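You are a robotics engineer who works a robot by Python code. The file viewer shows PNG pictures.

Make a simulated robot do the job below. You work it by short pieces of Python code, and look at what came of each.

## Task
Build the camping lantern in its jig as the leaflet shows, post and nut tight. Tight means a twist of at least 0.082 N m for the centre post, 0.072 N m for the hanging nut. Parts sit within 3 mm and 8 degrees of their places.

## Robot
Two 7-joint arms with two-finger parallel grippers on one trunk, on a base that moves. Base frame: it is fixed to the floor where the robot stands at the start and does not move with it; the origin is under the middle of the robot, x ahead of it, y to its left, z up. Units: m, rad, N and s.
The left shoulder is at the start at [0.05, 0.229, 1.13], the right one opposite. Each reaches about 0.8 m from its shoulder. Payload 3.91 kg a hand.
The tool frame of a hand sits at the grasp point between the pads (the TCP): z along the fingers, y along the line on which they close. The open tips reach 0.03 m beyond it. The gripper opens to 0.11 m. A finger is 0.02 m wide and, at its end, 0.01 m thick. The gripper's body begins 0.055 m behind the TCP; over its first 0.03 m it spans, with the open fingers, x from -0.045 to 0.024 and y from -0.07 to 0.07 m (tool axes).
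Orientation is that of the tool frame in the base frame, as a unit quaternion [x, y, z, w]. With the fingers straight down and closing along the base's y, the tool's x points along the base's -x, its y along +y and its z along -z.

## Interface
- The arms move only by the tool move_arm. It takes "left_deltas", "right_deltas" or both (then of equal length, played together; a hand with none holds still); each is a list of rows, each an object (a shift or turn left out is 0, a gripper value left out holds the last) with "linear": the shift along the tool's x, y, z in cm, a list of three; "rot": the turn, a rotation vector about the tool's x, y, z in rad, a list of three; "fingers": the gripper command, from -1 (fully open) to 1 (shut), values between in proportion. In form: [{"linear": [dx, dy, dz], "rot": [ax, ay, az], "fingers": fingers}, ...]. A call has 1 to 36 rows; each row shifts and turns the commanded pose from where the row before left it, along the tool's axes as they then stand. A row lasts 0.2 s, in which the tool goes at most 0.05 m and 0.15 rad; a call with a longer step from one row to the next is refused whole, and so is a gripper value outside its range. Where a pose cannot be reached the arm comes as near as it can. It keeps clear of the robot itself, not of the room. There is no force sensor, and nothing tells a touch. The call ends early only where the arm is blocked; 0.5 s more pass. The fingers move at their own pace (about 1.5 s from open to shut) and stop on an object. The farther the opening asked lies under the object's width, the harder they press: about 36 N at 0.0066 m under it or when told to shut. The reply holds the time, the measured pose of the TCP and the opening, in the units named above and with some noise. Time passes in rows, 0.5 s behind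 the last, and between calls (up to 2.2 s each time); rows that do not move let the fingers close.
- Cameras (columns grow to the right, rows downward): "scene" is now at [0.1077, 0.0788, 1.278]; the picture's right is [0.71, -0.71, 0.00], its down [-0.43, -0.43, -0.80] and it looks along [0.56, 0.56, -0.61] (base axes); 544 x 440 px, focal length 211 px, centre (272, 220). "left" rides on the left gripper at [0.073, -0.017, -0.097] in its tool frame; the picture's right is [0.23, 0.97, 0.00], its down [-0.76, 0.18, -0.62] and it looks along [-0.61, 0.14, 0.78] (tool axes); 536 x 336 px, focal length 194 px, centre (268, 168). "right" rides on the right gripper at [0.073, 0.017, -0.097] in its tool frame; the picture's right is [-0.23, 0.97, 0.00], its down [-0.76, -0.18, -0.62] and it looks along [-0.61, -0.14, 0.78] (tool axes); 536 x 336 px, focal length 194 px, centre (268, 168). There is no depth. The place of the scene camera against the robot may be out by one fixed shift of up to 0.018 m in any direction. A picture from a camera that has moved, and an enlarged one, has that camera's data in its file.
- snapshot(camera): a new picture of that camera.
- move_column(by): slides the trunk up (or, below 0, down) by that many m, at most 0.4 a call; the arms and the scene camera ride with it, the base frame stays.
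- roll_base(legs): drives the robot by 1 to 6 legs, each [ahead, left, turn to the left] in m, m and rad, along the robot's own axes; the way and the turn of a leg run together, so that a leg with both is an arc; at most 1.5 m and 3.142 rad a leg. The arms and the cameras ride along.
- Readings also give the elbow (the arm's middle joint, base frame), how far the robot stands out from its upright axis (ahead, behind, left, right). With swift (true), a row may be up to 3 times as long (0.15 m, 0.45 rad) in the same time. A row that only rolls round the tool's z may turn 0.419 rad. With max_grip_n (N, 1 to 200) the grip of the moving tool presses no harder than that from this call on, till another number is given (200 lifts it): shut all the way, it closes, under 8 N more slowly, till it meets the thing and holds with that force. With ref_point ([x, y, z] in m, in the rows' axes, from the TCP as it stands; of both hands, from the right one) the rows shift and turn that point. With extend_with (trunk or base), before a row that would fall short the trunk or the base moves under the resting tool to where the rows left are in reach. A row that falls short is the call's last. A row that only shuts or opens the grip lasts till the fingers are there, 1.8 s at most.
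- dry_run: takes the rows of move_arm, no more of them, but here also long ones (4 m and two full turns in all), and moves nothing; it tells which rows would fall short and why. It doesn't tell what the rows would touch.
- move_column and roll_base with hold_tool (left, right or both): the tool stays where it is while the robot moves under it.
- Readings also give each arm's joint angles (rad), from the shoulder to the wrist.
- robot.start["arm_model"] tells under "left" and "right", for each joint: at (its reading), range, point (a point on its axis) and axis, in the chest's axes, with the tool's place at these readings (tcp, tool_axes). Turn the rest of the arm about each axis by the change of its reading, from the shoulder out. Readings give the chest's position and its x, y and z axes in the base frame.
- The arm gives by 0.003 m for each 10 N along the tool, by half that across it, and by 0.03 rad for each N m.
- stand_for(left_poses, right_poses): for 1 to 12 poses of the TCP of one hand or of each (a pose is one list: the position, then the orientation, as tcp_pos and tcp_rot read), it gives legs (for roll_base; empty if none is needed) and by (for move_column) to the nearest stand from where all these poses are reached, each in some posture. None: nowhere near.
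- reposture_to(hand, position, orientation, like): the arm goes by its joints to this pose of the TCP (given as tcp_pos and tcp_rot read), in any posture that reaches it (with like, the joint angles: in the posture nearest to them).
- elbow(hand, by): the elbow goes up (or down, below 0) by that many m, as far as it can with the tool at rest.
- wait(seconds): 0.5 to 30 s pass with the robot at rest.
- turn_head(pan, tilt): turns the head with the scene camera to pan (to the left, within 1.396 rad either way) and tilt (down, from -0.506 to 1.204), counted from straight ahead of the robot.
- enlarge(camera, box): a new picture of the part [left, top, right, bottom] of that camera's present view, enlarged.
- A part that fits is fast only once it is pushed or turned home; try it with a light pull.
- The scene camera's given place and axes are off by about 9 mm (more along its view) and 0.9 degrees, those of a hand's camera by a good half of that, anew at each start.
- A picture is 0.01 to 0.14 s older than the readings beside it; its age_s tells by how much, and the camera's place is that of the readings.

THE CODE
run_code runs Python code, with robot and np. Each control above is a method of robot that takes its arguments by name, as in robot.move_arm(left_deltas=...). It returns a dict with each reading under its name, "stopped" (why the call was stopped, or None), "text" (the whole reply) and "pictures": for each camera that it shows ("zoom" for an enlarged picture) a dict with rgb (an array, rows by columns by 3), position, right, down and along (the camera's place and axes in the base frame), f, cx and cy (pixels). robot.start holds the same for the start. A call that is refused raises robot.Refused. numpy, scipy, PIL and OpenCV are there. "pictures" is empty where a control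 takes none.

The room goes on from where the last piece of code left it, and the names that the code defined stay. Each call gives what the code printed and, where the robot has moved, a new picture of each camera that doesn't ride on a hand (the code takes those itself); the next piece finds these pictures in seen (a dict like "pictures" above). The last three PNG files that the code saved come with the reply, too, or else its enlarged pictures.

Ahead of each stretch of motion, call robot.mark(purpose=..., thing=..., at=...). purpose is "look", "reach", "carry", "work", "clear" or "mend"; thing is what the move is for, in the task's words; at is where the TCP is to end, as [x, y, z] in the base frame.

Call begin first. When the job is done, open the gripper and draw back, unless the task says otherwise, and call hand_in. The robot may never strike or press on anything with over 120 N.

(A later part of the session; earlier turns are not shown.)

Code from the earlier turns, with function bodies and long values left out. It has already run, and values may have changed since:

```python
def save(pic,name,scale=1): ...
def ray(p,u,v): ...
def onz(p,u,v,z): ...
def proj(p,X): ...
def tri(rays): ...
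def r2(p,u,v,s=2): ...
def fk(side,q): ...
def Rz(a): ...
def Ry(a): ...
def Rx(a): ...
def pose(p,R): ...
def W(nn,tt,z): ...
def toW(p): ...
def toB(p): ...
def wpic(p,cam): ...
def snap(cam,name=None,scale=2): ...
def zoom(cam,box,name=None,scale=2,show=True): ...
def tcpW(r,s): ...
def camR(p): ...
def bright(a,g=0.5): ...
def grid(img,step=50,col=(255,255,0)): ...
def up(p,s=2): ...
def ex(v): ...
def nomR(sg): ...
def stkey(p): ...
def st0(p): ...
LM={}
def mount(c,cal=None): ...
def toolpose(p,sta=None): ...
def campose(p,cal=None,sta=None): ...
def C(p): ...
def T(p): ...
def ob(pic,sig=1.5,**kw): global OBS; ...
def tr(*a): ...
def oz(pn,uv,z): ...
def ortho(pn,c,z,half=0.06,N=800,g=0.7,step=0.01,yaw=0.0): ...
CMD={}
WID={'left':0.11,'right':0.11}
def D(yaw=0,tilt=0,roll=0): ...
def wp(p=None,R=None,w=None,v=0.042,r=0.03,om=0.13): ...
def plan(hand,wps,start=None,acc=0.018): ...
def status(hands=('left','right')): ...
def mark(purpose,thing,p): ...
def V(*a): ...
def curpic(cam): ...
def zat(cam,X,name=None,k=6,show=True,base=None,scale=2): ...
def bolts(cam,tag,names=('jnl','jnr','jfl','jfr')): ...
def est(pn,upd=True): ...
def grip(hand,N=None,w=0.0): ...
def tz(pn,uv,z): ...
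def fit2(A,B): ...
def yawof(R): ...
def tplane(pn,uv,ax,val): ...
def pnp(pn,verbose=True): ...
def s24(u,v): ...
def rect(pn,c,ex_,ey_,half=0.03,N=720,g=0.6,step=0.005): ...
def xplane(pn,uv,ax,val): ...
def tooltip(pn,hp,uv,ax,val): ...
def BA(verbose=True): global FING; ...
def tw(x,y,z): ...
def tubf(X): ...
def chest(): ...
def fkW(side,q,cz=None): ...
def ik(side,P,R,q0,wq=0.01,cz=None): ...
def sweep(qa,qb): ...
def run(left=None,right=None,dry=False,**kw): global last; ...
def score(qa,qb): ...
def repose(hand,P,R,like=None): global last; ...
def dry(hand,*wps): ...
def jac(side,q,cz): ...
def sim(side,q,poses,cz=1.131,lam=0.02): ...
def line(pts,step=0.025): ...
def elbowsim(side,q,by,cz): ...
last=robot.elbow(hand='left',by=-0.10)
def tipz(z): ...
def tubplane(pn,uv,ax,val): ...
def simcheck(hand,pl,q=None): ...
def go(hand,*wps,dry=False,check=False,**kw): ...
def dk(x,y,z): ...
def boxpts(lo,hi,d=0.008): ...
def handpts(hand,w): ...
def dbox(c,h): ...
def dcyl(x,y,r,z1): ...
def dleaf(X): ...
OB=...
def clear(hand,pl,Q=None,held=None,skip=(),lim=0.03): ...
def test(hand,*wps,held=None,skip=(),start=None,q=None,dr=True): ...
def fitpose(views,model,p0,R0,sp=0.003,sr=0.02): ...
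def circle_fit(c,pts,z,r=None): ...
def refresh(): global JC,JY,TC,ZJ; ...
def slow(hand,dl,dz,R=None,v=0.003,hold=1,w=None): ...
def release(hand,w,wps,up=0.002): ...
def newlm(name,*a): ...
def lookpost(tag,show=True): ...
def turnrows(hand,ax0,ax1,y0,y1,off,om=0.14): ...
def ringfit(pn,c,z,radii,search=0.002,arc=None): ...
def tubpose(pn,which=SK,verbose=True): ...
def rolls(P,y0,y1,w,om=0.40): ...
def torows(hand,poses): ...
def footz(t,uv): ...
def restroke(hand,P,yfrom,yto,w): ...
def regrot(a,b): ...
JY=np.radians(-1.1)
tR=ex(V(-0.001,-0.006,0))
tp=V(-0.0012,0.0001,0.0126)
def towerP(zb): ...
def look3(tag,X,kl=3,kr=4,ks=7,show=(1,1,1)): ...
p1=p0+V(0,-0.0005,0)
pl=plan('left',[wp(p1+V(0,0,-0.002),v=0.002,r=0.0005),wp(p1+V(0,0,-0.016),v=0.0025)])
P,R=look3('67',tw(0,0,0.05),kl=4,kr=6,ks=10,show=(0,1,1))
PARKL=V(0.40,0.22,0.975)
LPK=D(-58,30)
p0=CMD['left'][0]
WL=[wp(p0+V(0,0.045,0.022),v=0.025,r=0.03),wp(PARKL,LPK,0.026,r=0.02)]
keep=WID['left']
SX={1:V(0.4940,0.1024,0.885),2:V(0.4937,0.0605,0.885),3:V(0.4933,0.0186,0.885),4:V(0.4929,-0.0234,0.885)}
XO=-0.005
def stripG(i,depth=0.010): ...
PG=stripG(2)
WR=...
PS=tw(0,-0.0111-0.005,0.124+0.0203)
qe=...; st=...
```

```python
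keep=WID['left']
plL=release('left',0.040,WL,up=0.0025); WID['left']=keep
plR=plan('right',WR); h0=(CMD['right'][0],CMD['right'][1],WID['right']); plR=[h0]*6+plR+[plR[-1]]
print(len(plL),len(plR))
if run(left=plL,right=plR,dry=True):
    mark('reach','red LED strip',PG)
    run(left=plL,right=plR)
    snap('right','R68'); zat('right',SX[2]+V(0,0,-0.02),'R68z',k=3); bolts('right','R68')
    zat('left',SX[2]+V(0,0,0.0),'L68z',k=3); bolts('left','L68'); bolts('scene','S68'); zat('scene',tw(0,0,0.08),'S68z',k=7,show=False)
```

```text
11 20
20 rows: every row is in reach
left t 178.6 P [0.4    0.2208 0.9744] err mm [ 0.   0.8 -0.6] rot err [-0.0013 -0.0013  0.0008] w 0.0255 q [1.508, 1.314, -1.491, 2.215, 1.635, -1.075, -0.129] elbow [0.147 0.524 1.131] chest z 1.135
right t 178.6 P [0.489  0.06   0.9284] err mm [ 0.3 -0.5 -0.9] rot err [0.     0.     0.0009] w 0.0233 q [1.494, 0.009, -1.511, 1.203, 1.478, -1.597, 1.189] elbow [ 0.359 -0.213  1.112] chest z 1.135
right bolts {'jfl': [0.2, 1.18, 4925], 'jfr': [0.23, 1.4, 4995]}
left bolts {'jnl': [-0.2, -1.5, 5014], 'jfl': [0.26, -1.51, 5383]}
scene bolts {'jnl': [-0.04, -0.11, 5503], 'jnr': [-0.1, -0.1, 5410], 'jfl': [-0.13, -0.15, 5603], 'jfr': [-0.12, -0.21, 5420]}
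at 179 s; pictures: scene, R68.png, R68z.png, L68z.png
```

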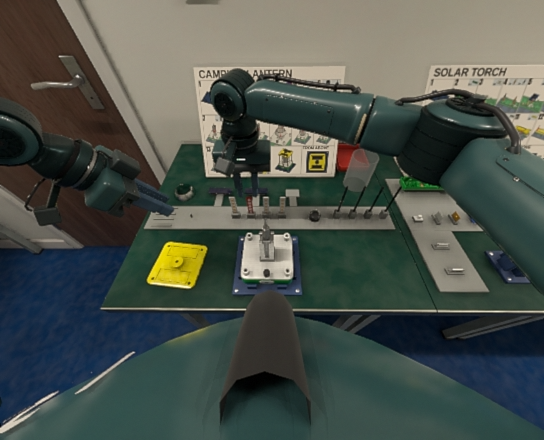

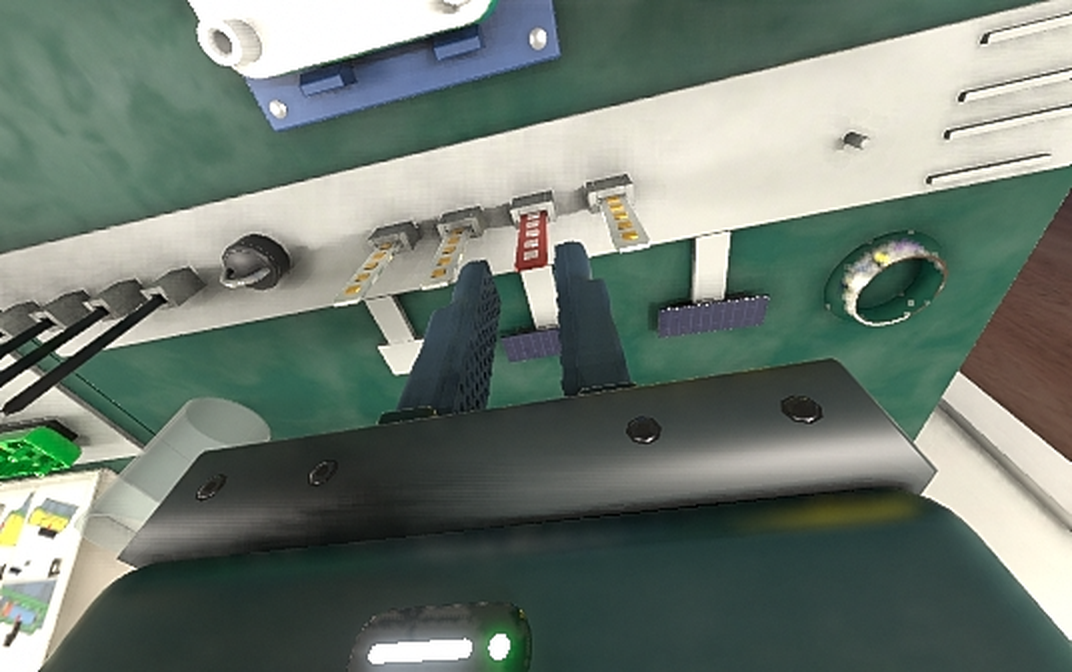

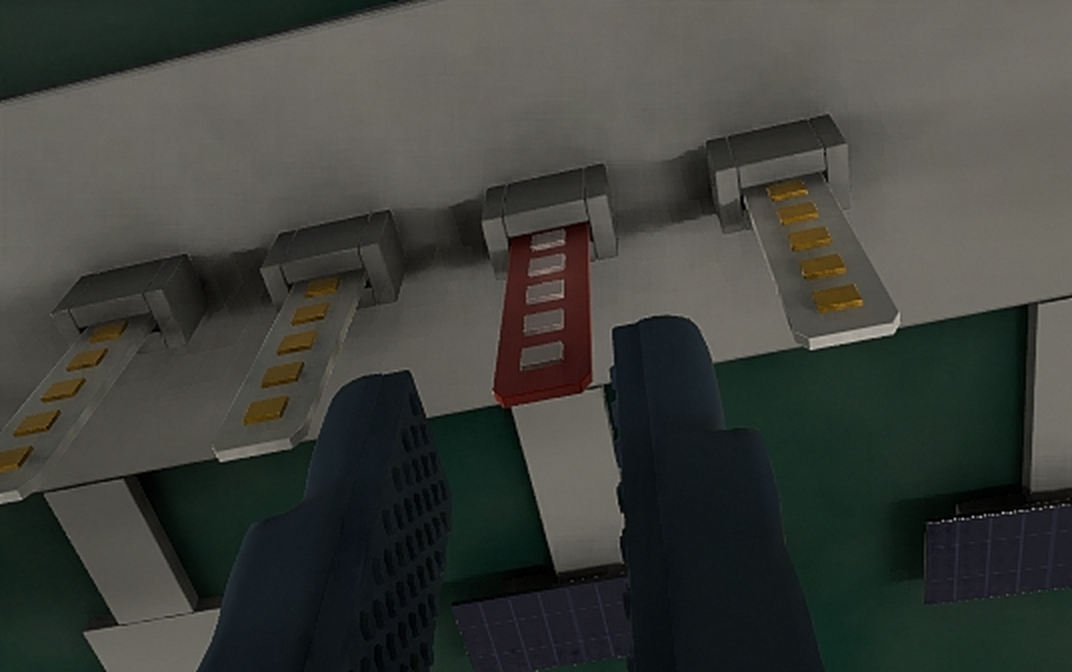

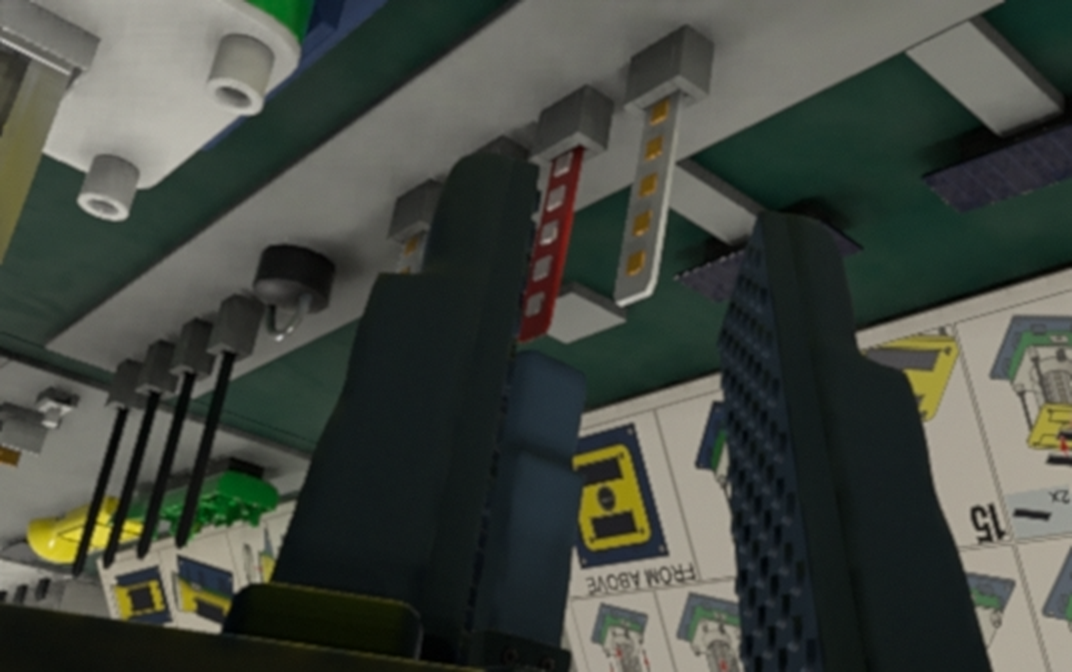

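```python
ob('R68z',2.5,led1=(838,297),led2=(542,355),led3=(266,410)); ob('L68z',2.5,led1=(635,263),led2=(534,303))
pnp('R68z'); pnp('L68z'); pnp('S68z'); P,R=est('R68z')
print('red LEDs',[tr('R68z',a,'L68z',b) for a,b in [((542,355),(534,303)),((546,291),(549,232)),((548,239),(562,163))]])
print('s1 LEDs',[tr('R68z',a,'L68z',b) for a,b in [((838,297),(635,263)),((810,238),(648,184)),((787,190),(659,111))]])
zat('right',SX[2],'R68t',k=7); zat('left',V(0.4935,0.085,0.875),'L68t',k=7)
tubpose('S68z')
```

```text
pnp ('right', 178.6) 5 pts [-0.0001 -0.0011  0.0007  0.0001  0.0003 -0.0003] max res 0.8
pnp ('left', 178.6) 4 pts [ 0.0001  0.0008 -0.0004  0.0004 -0.0002 -0.0001] max res 0.9
pnp ('scene', 178.6) 4 pts [ 0.      0.0001  0.      0.0001 -0.0001  0.0002] max res 0.2
right actual [0.4888 0.0603 0.9298] actual-cmd mm [ 0.12 -0.23  0.47] rot [-0.0002  0.0004  0.0013]
red LEDs [(array([0.4918, 0.0606, 0.8757]), 0.18), (array([0.4925, 0.0607, 0.8522]), 0.04), (array([0.4931, 0.0605, 0.8281]), 0.12)]
s1 LEDs [(array([0.4922, 0.1027, 0.8761]), 0.04), (array([0.493 , 0.1026, 0.8518]), 0.07), (array([0.4936, 0.1025, 0.8281]), 0.16)]
S68z deck centre [0.3554 0.0133] yaw -1.16 res [[-0.12, -0.15], [-0.15, 0.15], [0.13, 0.04], [0.14, -0.03]]
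at 179 s; pictures: R68t.png, L68t.png
```

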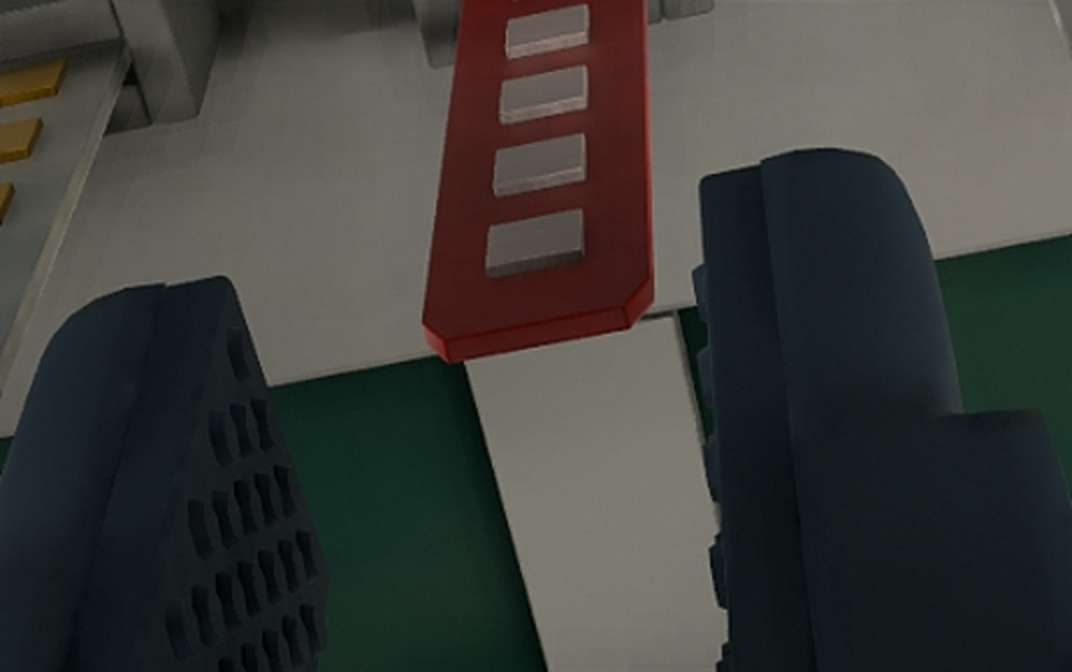

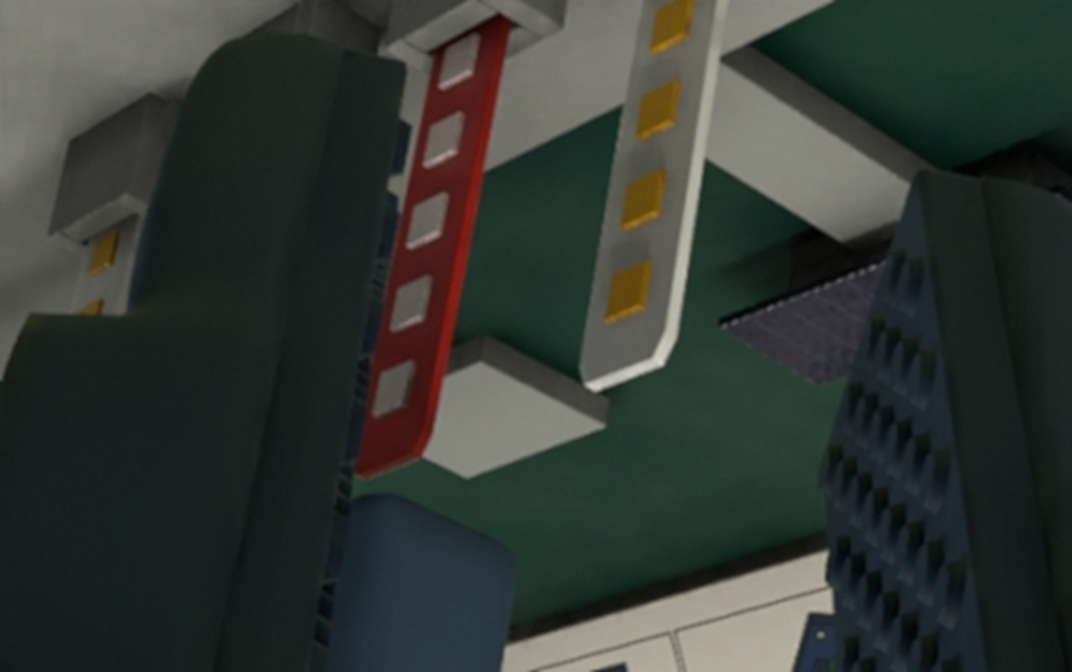

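```python
print([oz('R68t',uv,0.8855).round(4) for uv in [(442,339),(624,306),(449,362),(630,328)]], tr('R68t',(624,306),'L68t',(415,452)))
SX={1:V(0.4936,0.1026,0.8855),2:V(0.4932,0.0606,0.8855),3:V(0.4928,0.0187,0.8855),4:V(0.4924,-0.0233,0.8855)}
RG=D(0,1.6)
def stripG(i,depth=0.011,R=RG,xo=XO): return SX[i]-R@V(xo,0,0.0303-depth)
PG=stripG(2); print(PG)
mark('reach','red LED strip',PG)
pl=plan('right',[wp(PG-RG@V(0,0,0.008),RG,v=0.008,r=0.002),wp(PG,w=0.021,v=0.004)]); run(right=pl)
grip('right',20)
zat('right',SX[2]+V(0,0,-0.02),'R69z',k=4); zat('left',SX[2],'L69z',k=6)
```

```text
[array([0.4923, 0.055 , 0.8855]), array([0.4925, 0.066 , 0.8855]), array([0.4939, 0.0551, 0.8855]), array([0.494 , 0.0661, 0.8855])] (array([0.4927, 0.0661, 0.8856]), 0.2)
[0.4877 0.0606 0.9047]
right t 180.1 P [0.4855 0.0611 0.905 ] err mm [-2.2  0.5  0.3] rot err [-0.0002 -0.0027  0.0009] w 0.0216 q [1.463, 0.017, -1.562, 1.232, 1.438, -1.531, 1.216] elbow [ 0.357 -0.213  1.107] chest z 1.1373
right t 181.2 P [0.4855 0.0611 0.9051] err mm [-2.2  0.5  0.4] rot err [ 0.0013 -0.005   0.0009] w 0.0132 q [1.463, 0.017, -1.562, 1.232, 1.436, -1.531, 1.216] elbow [ 0.355 -0.209  1.104] chest z 1.1373
at 181 s; pictures: scene, R69z.png, L69z.png
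```

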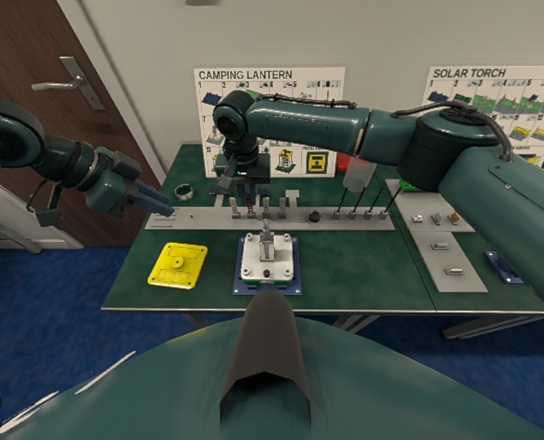

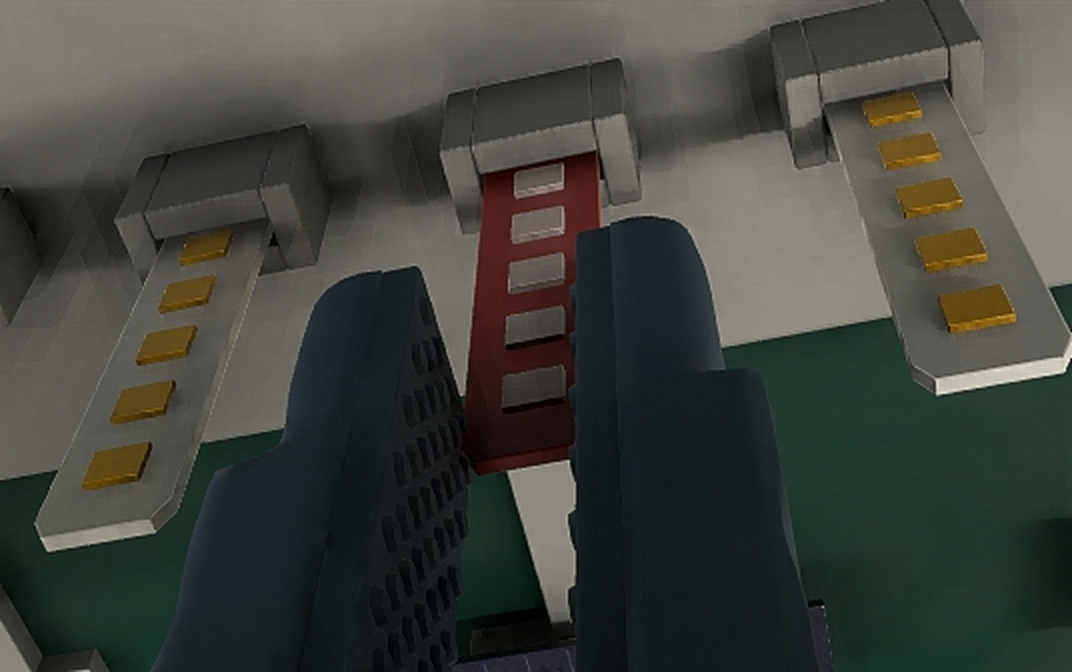

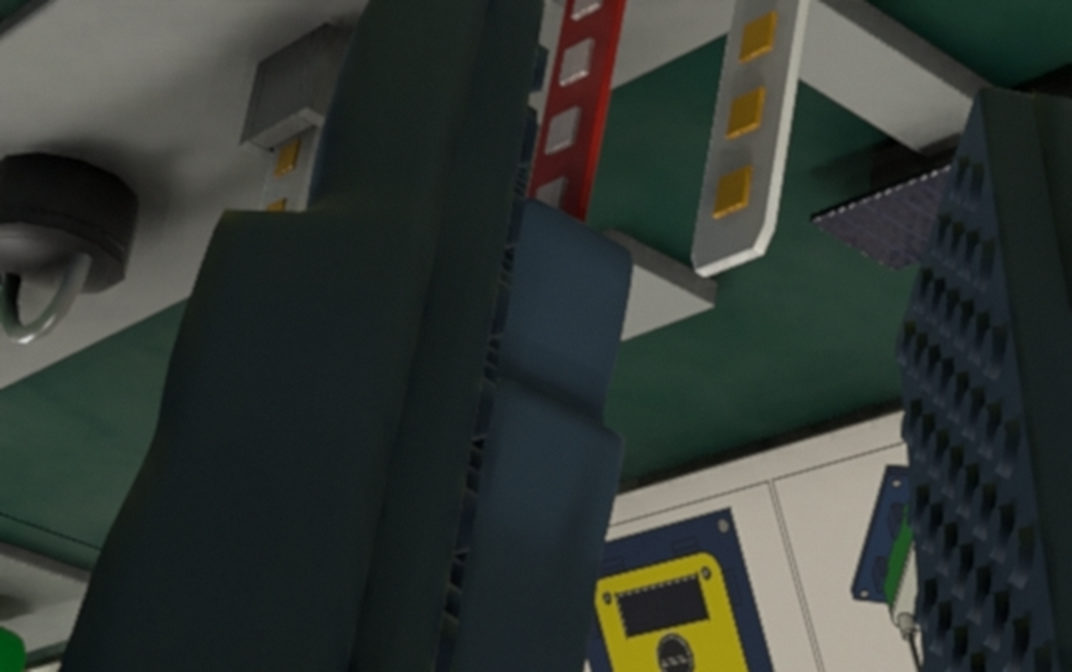

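```python
ob('R69z',2.5,led1=(976,305),led3=(117,464)); bolts('right','R69'); pnp('R69z'); P,R=est('R69z')
print('top in tool',R.T@(SX[2]-P)*1000)
SM={'l%d'%i:(0.0016,0,0.0097+0.0119*i) for i in range(6)}
SM.update(tl=(0.0008,-0.0055,0),tr=(0.0008,0.0055,0),tlb=(-0.0008,-0.0055,0),trb=(-0.0008,0.0055,0))
sp_,sR=fitpose([(T('R69z'),dict(l0=(533,385),l1=(535,325),l2=(536,272),l3=(538,223),l4=(538,179),tl=(474,461),tlb=(478,474)))],SM,R.T@(SX[2]-P),np.eye(3),sp=0.001,sr=0.02); print(sp_*1000)
```

```text
right bolts {'jfl': [0.18, 0.38, 4990], 'jfr': [-0.13, -0.32, 5117]}
pnp ('right', 181.2) 4 pts [ 0.     -0.0002 -0.0004  0.0003  0.0001  0.0006] max res 1.1
right actual [0.4866 0.0611 0.9051] actual-cmd mm [-1.04  0.45  0.46] rot [ 0.     -0.005   0.0006]
top in tool [-5.9313 -0.4558 19.8227]
fit max res 0.5 shift [-0.05  0.34 -0.11] rot [ 0.0051  0.0024 -0.0004]
[-5.9766 -0.1187 19.7172]
at 181 s; pictures: 1068_zoom.png, 1069_zoom.png
```

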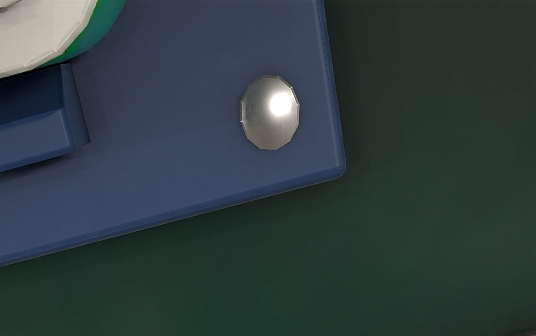

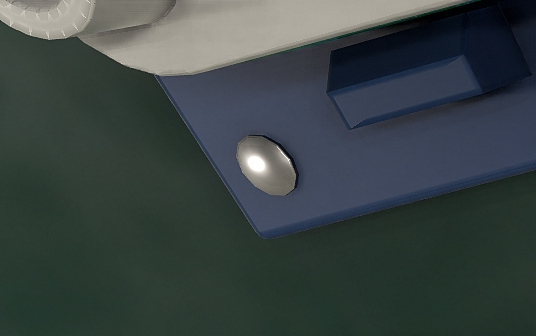

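```python
OB.pop('strip2')
heldS=sp_+boxpts((-0.001,-0.007,0),(0.002,0.007,0.08),0.004)
SL=0.078
def slotP(k,zb,sp_,sR,rad=0.0111):
    "k: outward direction in the tub frame, deg; hand pose for the strip's foot at height zb"
    R=Rz(JY)@D(k-180)@sR.T
    return tw(rad*np.cos(np.radians(k)),rad*np.sin(np.radians(k)),zb+SL)-R@sp_,R
PH,RH=slotP(270,0.107+0.008,sp_,sR)
p0=CMD['right'][0]
W2=[wp(p0-RG@V(0,0,0.024),v=0.012,r=0.002),wp(p0+V(-0.005,0,0.095),D(10),r=0.04),wp(PH+V(0.035,-0.02,0.018),D(80),r=0.025),wp(PH+V(0,0,0.005),RH,v=0.015,r=0.003),wp(PH,v=0.003)]
test('right',*W2,held=heldS)
mark('carry','red LED strip',slotP(270,0.047,sp_,sR)[0])
pl=plan('right',W2); run(right=pl+[pl[-1]])
def lookS(tag,hand,X,kh=4,ko=6,ks=12,show=(1,1,1)):
    o='left' if hand=='right' else 'right'; H=hand[0].upper(); O=o[0].upper()
    zat(hand,X,H+tag+'z',k=kh,show=show[0]); bolts(hand,H+tag); pnp(H+tag+'z',False); P,R=est(H+tag+'z')
    zat(o,X,O+tag+'z',k=ko,show=show[1]); bolts(o,O+tag); pnp(O+tag+'z',False)
    zat('scene',X,'S'+tag+'z',k=ks,show=show[2]); bolts('scene','S'+tag); pnp('S'+tag+'z',False)
    return P,R
P,R=lookS('70','right',tw(0,-0.011,0.115))
```

```text
sim right end [ 1.6   0.29 -1.36  1.9   1.68 -1.77  0.08] max q2 0.32 margins [1.34 0.42 1.02 0.61 1.17 0.22 1.78] err 0.0 elbow [ 0.35 -0.3   1.15]
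clearance mm: {'strip1/fing': 20.4, 'strip3/fing': 20.6, 'strip1/held': 26.7, 'strip3/held': 24.2, 'tower/held': 6.0, 'post/held': 2.9, 'post/fing': 17.7}
19 rows: every row is in reach
right t 185.5 P [ 0.3541 -0.0025  1.0219] err mm [-1.1  1.3  0.3] rot err [-0.0003 -0.0012  0.003 ] w 0.0131 q [1.672, 0.297, -1.395, 1.894, 1.733, -1.731, 0.066] elbow [ 0.351 -0.301  1.157] chest z 1.1254
right bolts {'jnr': [0.36, 1.34, 5042], 'jfr': [0.5, 1.14, 5002]}
right actual [ 0.3539 -0.0028  1.0222] actual-cmd mm [-1.29  1.01  0.68] rot [-0.0006 -0.0012  0.005 ]
left bolts {'jnl': [-0.17, -1.49, 5020], 'jfl': [0.28, -1.46, 5377]}
scene bolts {'jnl': [-0.14, -0.17, 5486], 'jnr': [-0.17, -0.15, 5372], 'jfl': [-0.2, -0.1, 5549], 'jfr': [-0.22, -0.21, 5447]}
at 186 s; pictures: scene, R70z.png, L70z.png, S70z.png
```

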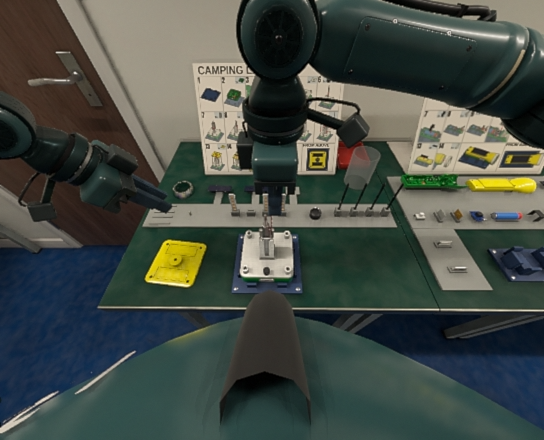

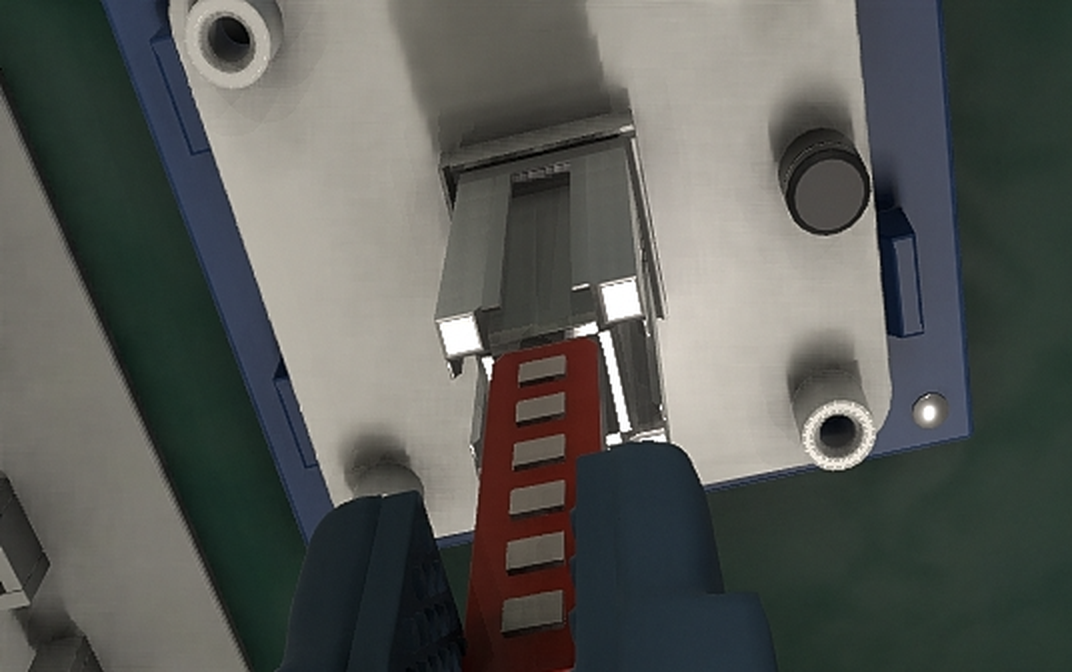

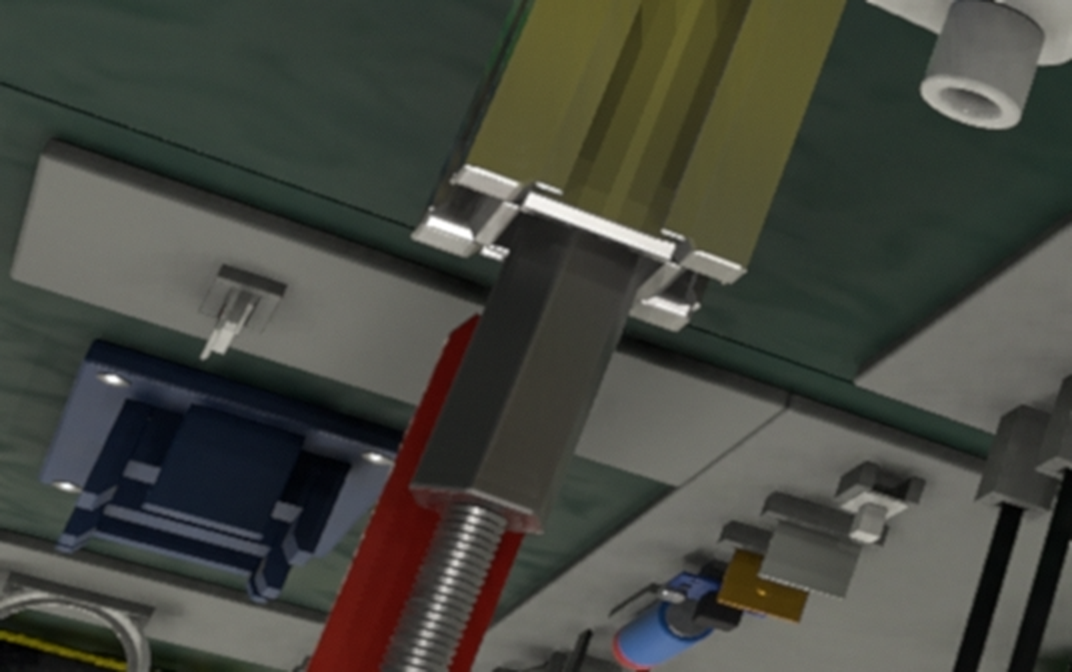

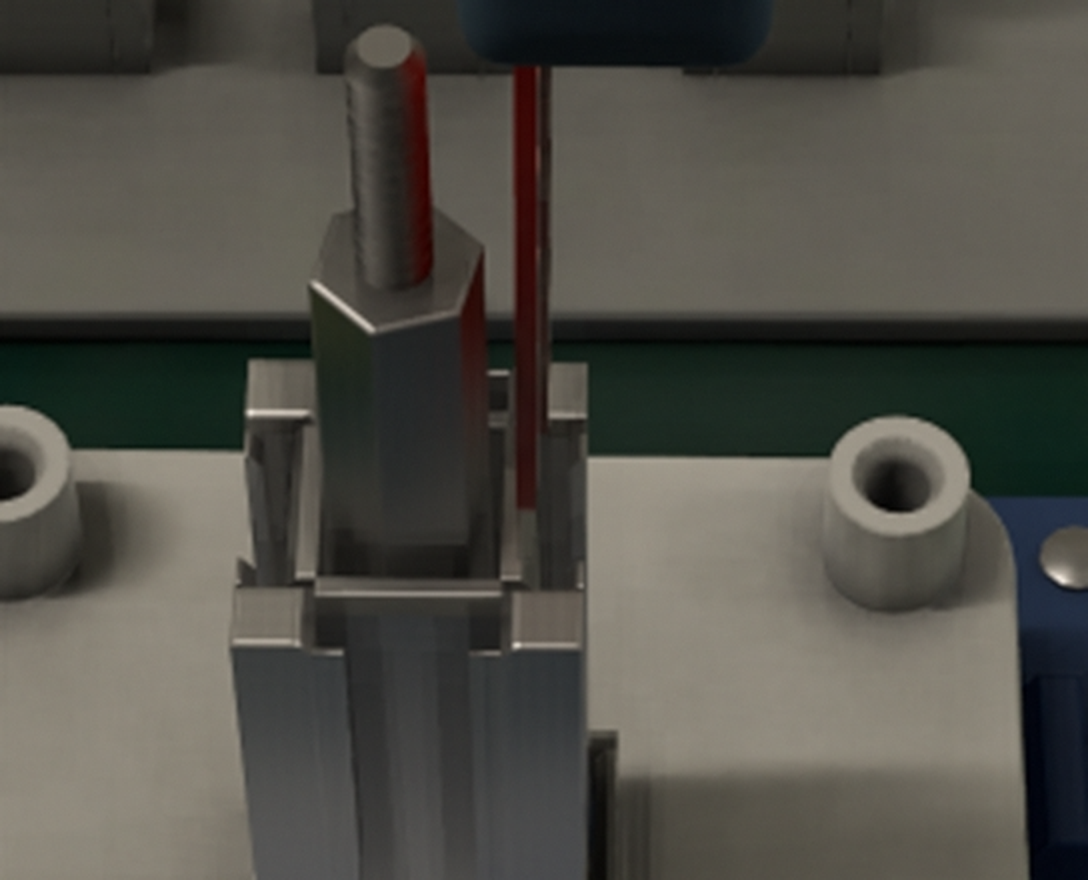

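```python
cs=[tubf(oz('S70z',uv,ZJ+0.107)) for uv in [(231,649),(585,649),(587,364),(249,360)]]; print(cs,np.mean(cs,0))
print('tri corners',tubf(tr('S70z',(585,649),'R70z',(636,277))[0]),tubf(tr('S70z',(587,364),'R70z',(435,320))[0]),tubf(tr('S70z',(231,649),'L70z',(468,166))[0]),tubf(tr('S70z',(249,360),'L70z',(746,269))[0]))
print('strip foot edge',tubplane('S70z',(526,508),0,-0.008),'top',tubplane('S70z',(526,70),0,-0.008))
zat('right',tw(0,-0.011,0.112),'R70f',k=8)
save(np.hstack([ortho('S70z',tw(0,0,0),ZJ+0.107,0.018,600,step=0.002,yaw=JY),ortho('R70f',tw(0,0,0),ZJ+0.107,0.018,600,step=0.002,yaw=JY)]),'a.png')
```

```text
[array([-14.95,  13.83, 107.  ]), array([-14.54, -14.21, 107.  ]), array([ 13.28, -13.94, 107.  ]), array([ 13.31,  14.02, 107.  ])] [ -0.725  -0.075 107.   ]
tri corners [-14.58 -14.05 107.26] [ 13.04 -13.97 107.29] [-14.5   13.85 106.58] [ 13.35  14.05 106.71]
strip foot edge [ -8.    -9.52 117.07] top [ -8.   -10.21 171.31]
at 186 s; pictures: R70f.png, a.png
```

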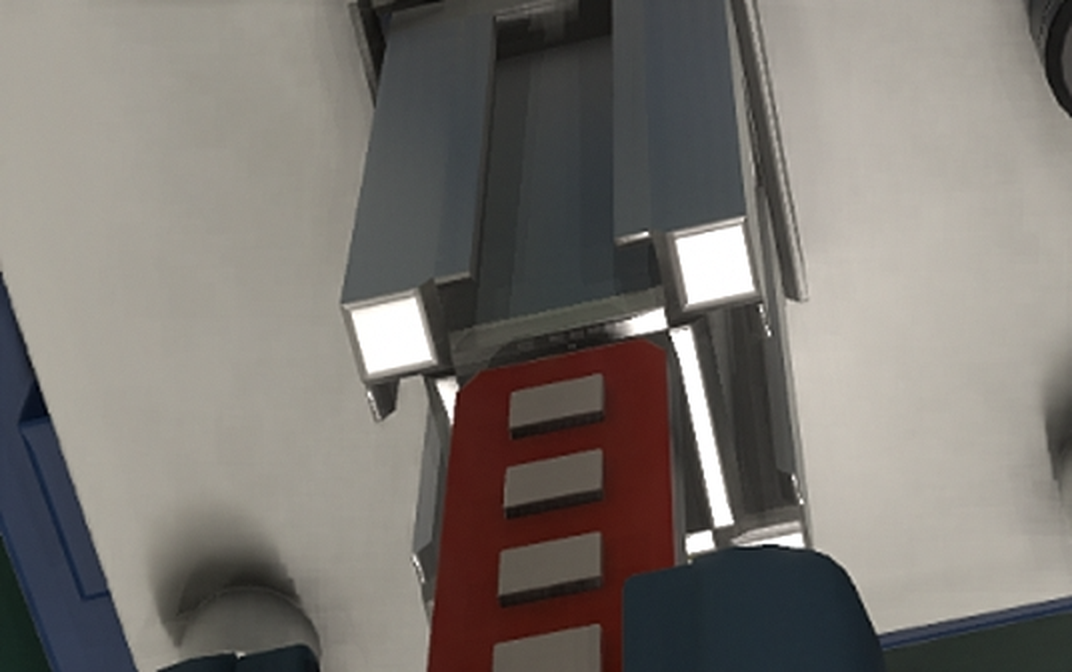

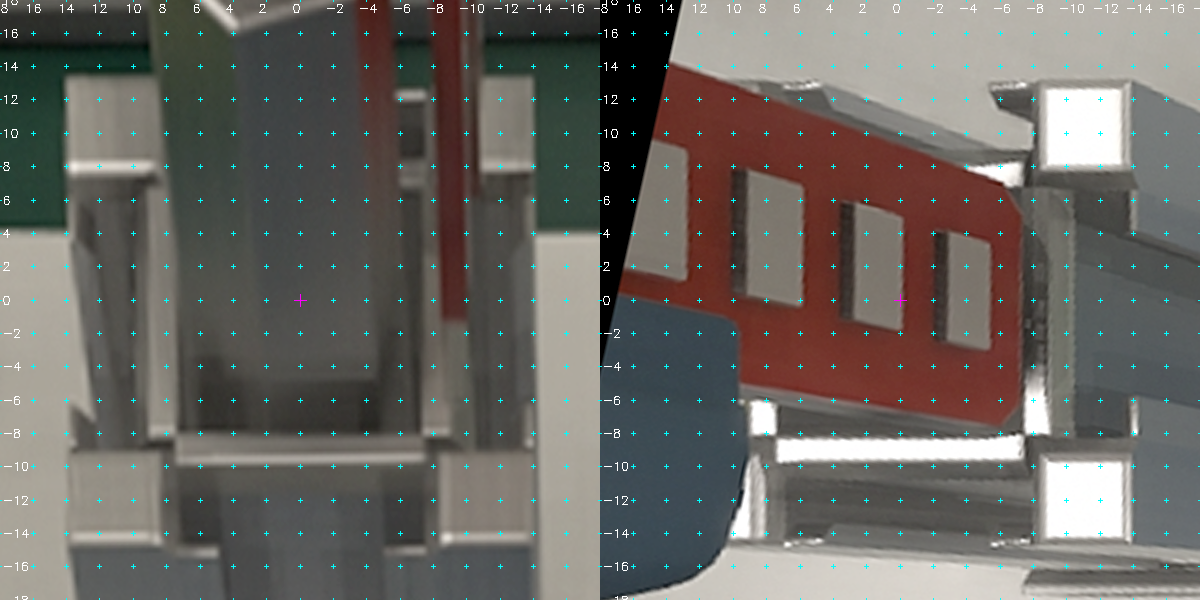

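```python
def leds(pn,uvs,ax,val): return np.array([tubplane(pn,uv,ax,val(i)) for i,uv in enumerate(uvs)])
print(leds('R70z',[(533,610),(535,550),(537,497),(538,450),(540,406),(541,368)],1,lambda i:-(0.0104+0.0016)+i*0.00016))
print('foot',tubplane('R70f',(481,370),1,-0.0103),tubplane('R70f',(641,337),1,-0.0103),'sides',tubplane('R70f',(459,388),1,-0.0103),tubplane('R70f',(665,350),1,-0.0103))
print('by hand: top',tubf(P+R@sp_),'foot',tubf(P+R@(sp_+sR@V(0,0,0.078))))
print('L',tubplane('L70z',(476,315),1,-0.0087),tubplane('L70z',(451,335),1,-0.0087))
```

```text
[[ -1.42 -12.   184.44]
 [ -1.38 -11.84 172.46]
 [ -1.37 -11.68 160.52]
 [ -1.26 -11.52 148.62]
 [ -1.28 -11.36 136.27]
 [ -1.21 -11.2  124.38]]
foot [  4.06 -10.3  114.54] [ -6.7  -10.3  114.77] sides [  5.47 -10.3  116.81] [ -8.25 -10.3  117.82]
by hand: top [ -1.31 -10.12 193.68] foot [ -1.22 -10.17 115.68]
L [ -6.59  -8.7  114.76] [ -8.03  -8.7  117.9 ]
at 186 s; pictures: none, as the robot has not moved
```

```python
SL=0.079
R1=ex(V(-0.009,0,-0.002))@CMD['right'][1]
slow('right',(0.1,-0.35),-5.0,R=R1,v=0.002)
P,R=lookS('71','right',tw(0,-0.011,0.112),kh=8,show=(1,0,1))
```

```text
right t 186.4 P [ 0.3536 -0.0039  1.0175] err mm [-1.7  0.3  0.9] rot err [-0.0013 -0.0005 -0.0038] w 0.0131 q [1.667, 0.295, -1.405, 1.897, 1.726, -1.731, 0.075] elbow [ 0.348 -0.298  1.16 ] chest z 1.1254
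right bolts {'jnr': [0.31, 1.1, 5036], 'jfr': [0.22, 0.93, 5026]}
right actual [ 0.3538 -0.0035  1.0171] actual-cmd mm [-1.47  0.65  0.51] rot [-0.002  -0.0019 -0.002 ]
left bolts {'jnl': [-0.23, -1.57, 5014], 'jfl': [0.25, -1.54, 5390]}
scene bolts {'jnl': [0.01, -0.09, 5534], 'jnr': [-0.06, -0.18, 5407], 'jfl': [-0.09, -0.09, 5612], 'jfr': [-0.09, -0.24, 5438]}
at 186 s; pictures: scene, R71z.png, S71z.png
```

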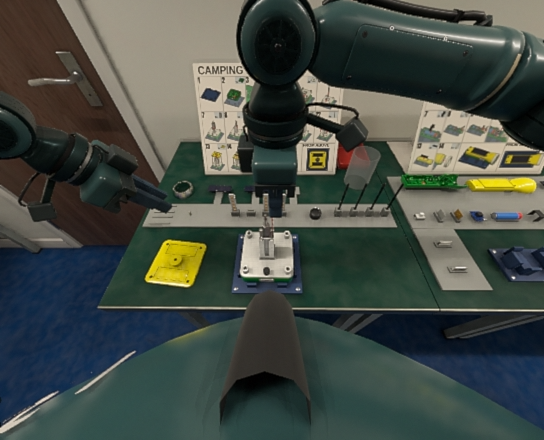

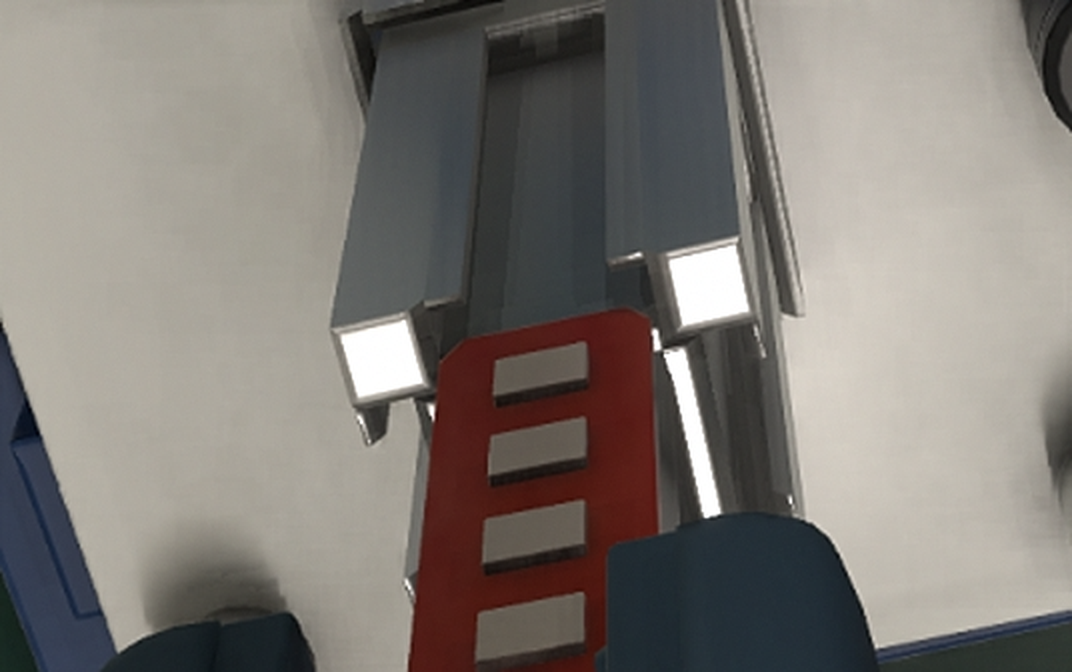

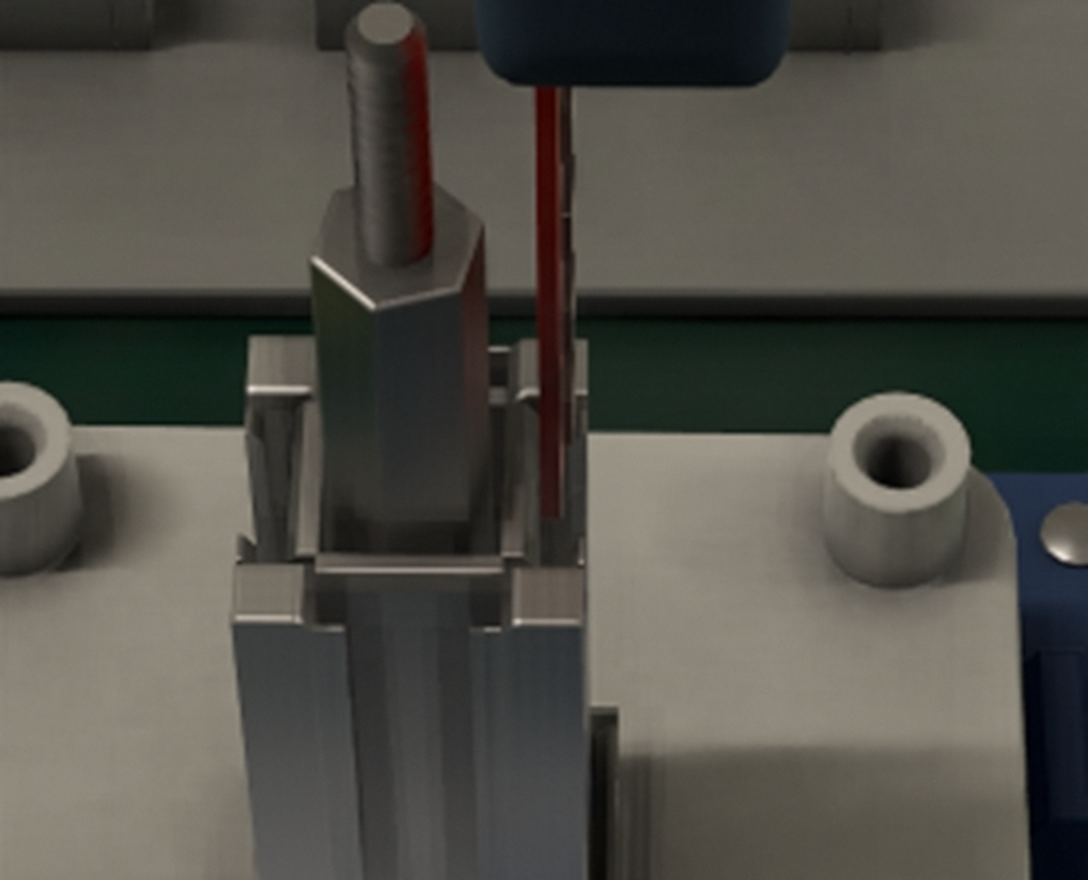

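```python
print('strip foot edge',tubplane('S71z',(550,517),0,-0.008),'top',tubplane('S71z',(547,90),0,-0.008))
print('foot',tubplane('R71z',(463,339),1,-0.0121),tubplane('R71z',(625,307),1,-0.0121),'tower',tubplane('R71z',(331,328),1,-0.014),tubplane('R71z',(739,236),1,-0.014))
print('by hand: top',tubf(P+R@sp_),'foot',tubf(P+R@(sp_+sR@V(0,0,SL))))
```

```text
strip foot edge [ -8.   -11.31 112.5 ] top [ -8.   -11.58 166.42]
foot [  4.26 -12.1  109.43] [ -6.65 -12.1  110.17] tower [ 12.89 -14.   107.32] [-14.69 -14.   107.31]
by hand: top [ -1.31 -11.05 188.44] foot [ -1.15 -11.92 109.45]
at 186 s; pictures: none, as the robot has not moved
```

```python
mark('work','red LED strip',CMD['right'][0]+V(0,0,-0.063))
slow('right',(0.3,0.15),-12,v=0.0025,hold=0)
e=tcpW(last,'right')[0]-CMD['right'][0]
if e[2]<0.0022:
    p0=CMD['right'][0]; run(right=plan('right',[wp(p0+V(0,0,-0.046),v=0.007)]))
P,R=lookS('72','right',tw(0,-0.011,0.10),kh=3.5,ks=8,show=(1,0,1))
print('by hand: top',tubf(P+R@sp_),'foot',tubf(P+R@(sp_+sR@V(0,0,SL))))
```

```text
right t 187.8 P [ 0.3543 -0.0054  1.0029] err mm [-1.2 -1.4 -1.7] rot err [-0.0013 -0.0005 -0.0038] w 0.0131 q [1.641, 0.302, -1.424, 1.908, 1.693, -1.712, 0.073] elbow [ 0.352 -0.301  1.15 ] chest z 1.1254
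right t 189.6 P [ 0.3557 -0.0042  0.9585] err mm [ 0.2 -0.2 -0.1] rot err [-0.0013 -0.0005 -0.0038] w 0.0131 q [1.562, 0.309, -1.492, 1.927, 1.593, -1.651, 0.073] elbow [ 0.352 -0.303  1.124] chest z 1.1254
right bolts {'jnl': [0.08, -0.16, 6272], 'jnr': [-0.32, 0.07, 5017], 'jfr': [-0.02, -0.23, 4999]}
right actual [ 0.3552 -0.0041  0.9581] actual-cmd mm [-0.34 -0.07 -0.47] rot [-0.0012 -0.0016 -0.0028]
left bolts {'jnl': [-0.21, -1.48, 4973], 'jfl': [0.28, -1.43, 5405]}
scene bolts {'jnl': [-0.08, 0.01, 5538], 'jnr': [-0.13, -0.07, 5377], 'jfl': [-0.16, -0.02, 5605], 'jfr': [-0.18, -0.14, 5535]}
by hand: top [  0.13 -11.57 129.47] foot [  0.27 -12.37  50.48]
at 190 s; pictures: scene, R72z.png, S72z.png
```

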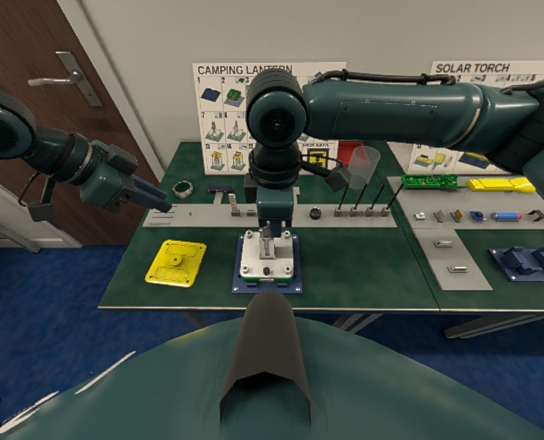

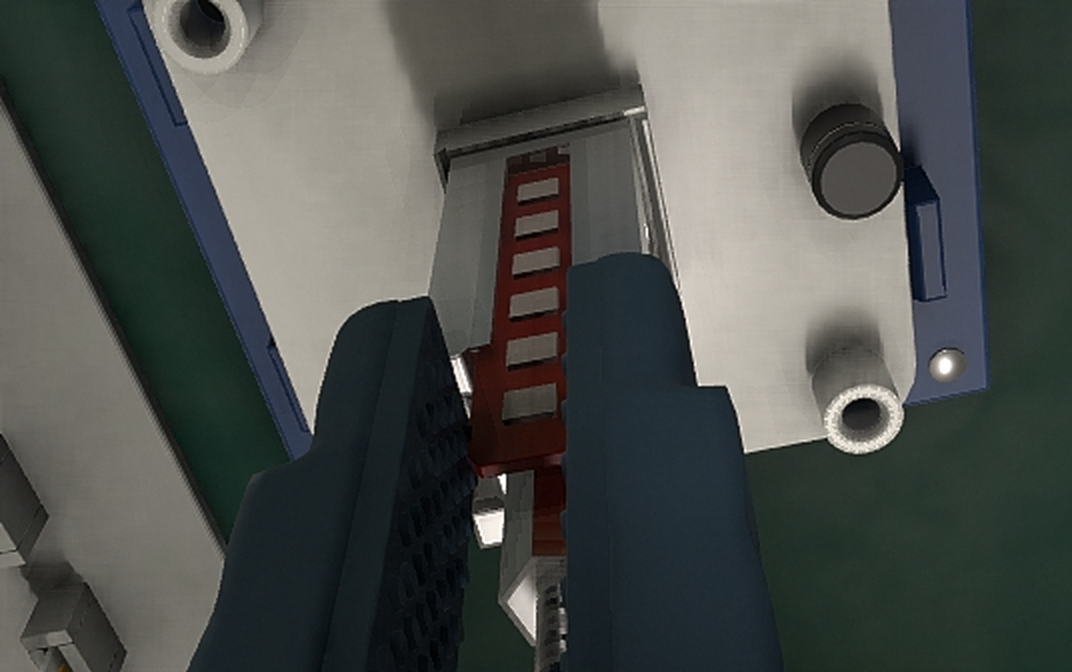

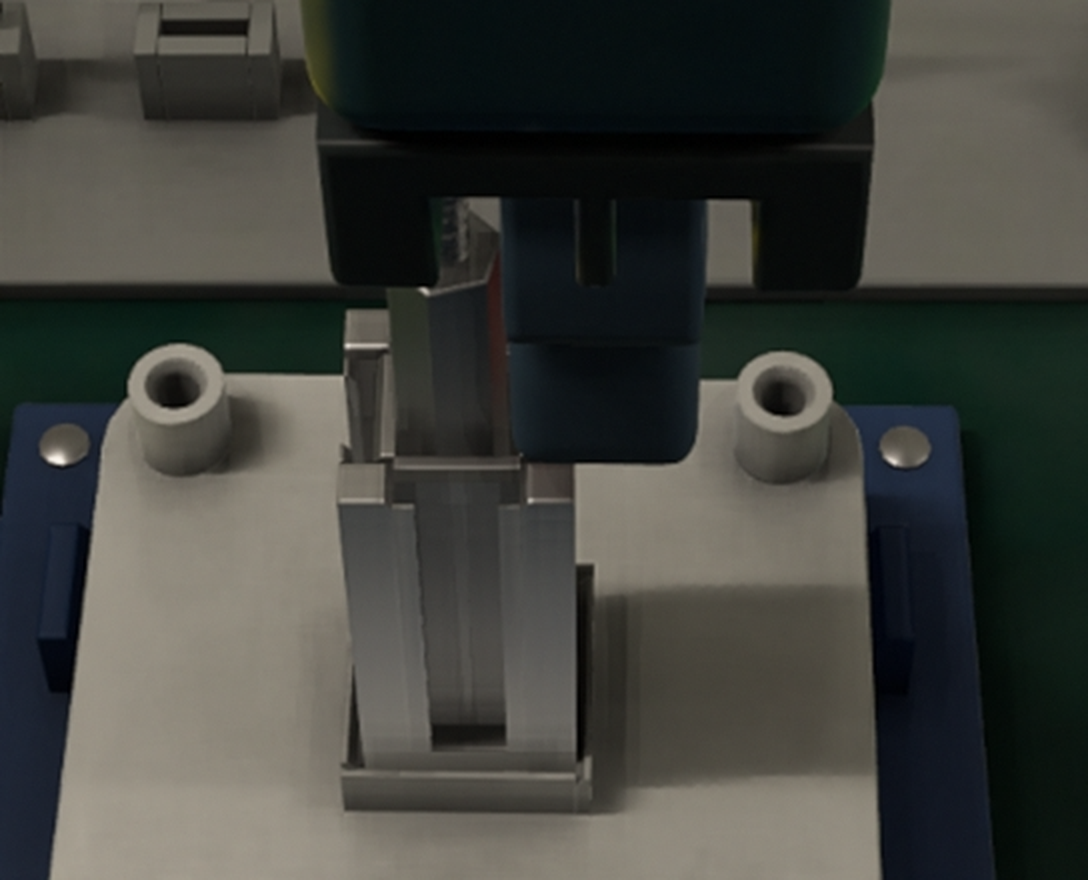

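```python
slow('right',(0,0),-6.8,v=0.002,hold=0)
P,R=lookS('73','right',tw(0,-0.011,0.085),kh=4,ks=8,show=(1,0,0))
print('by hand: top',tubf(P+R@sp_),'foot',tubf(P+R@(sp_+sR@V(0,0,SL))))
```

```text
right t 190.6 P [ 0.3551 -0.0048  0.955 ] err mm [-0.4 -0.8  3.2] rot err [-0.0013 -0.0005 -0.0038] w 0.0131 q [1.555, 0.309, -1.497, 1.927, 1.585, -1.646, 0.073] elbow [ 0.353 -0.301  1.122] chest z 1.1256
right bolts {'jnl': [0.82, 0.08, 6282], 'jnr': [0.5, 0.32, 5026], 'jfr': [0.71, 0.07, 5019]}
right actual [ 0.355  -0.0043  0.9549] actual-cmd mm [-0.5  -0.29  3.16] rot [ 0.0004 -0.003  -0.0024]
left bolts {'jnl': [-0.25, -1.52, 5005], 'jfl': [0.28, -1.52, 5373]}
scene bolts {'jnl': [-0.06, -0.1, 5536], 'jnr': [-0.12, -0.07, 5396], 'jfl': [-0.11, -0.1, 5604], 'jfr': [-0.1, -0.23, 5513]}
by hand: top [ -0.   -11.76 126.31] foot [  0.25 -12.43  47.32]
at 191 s; pictures: scene, R73z.png
```

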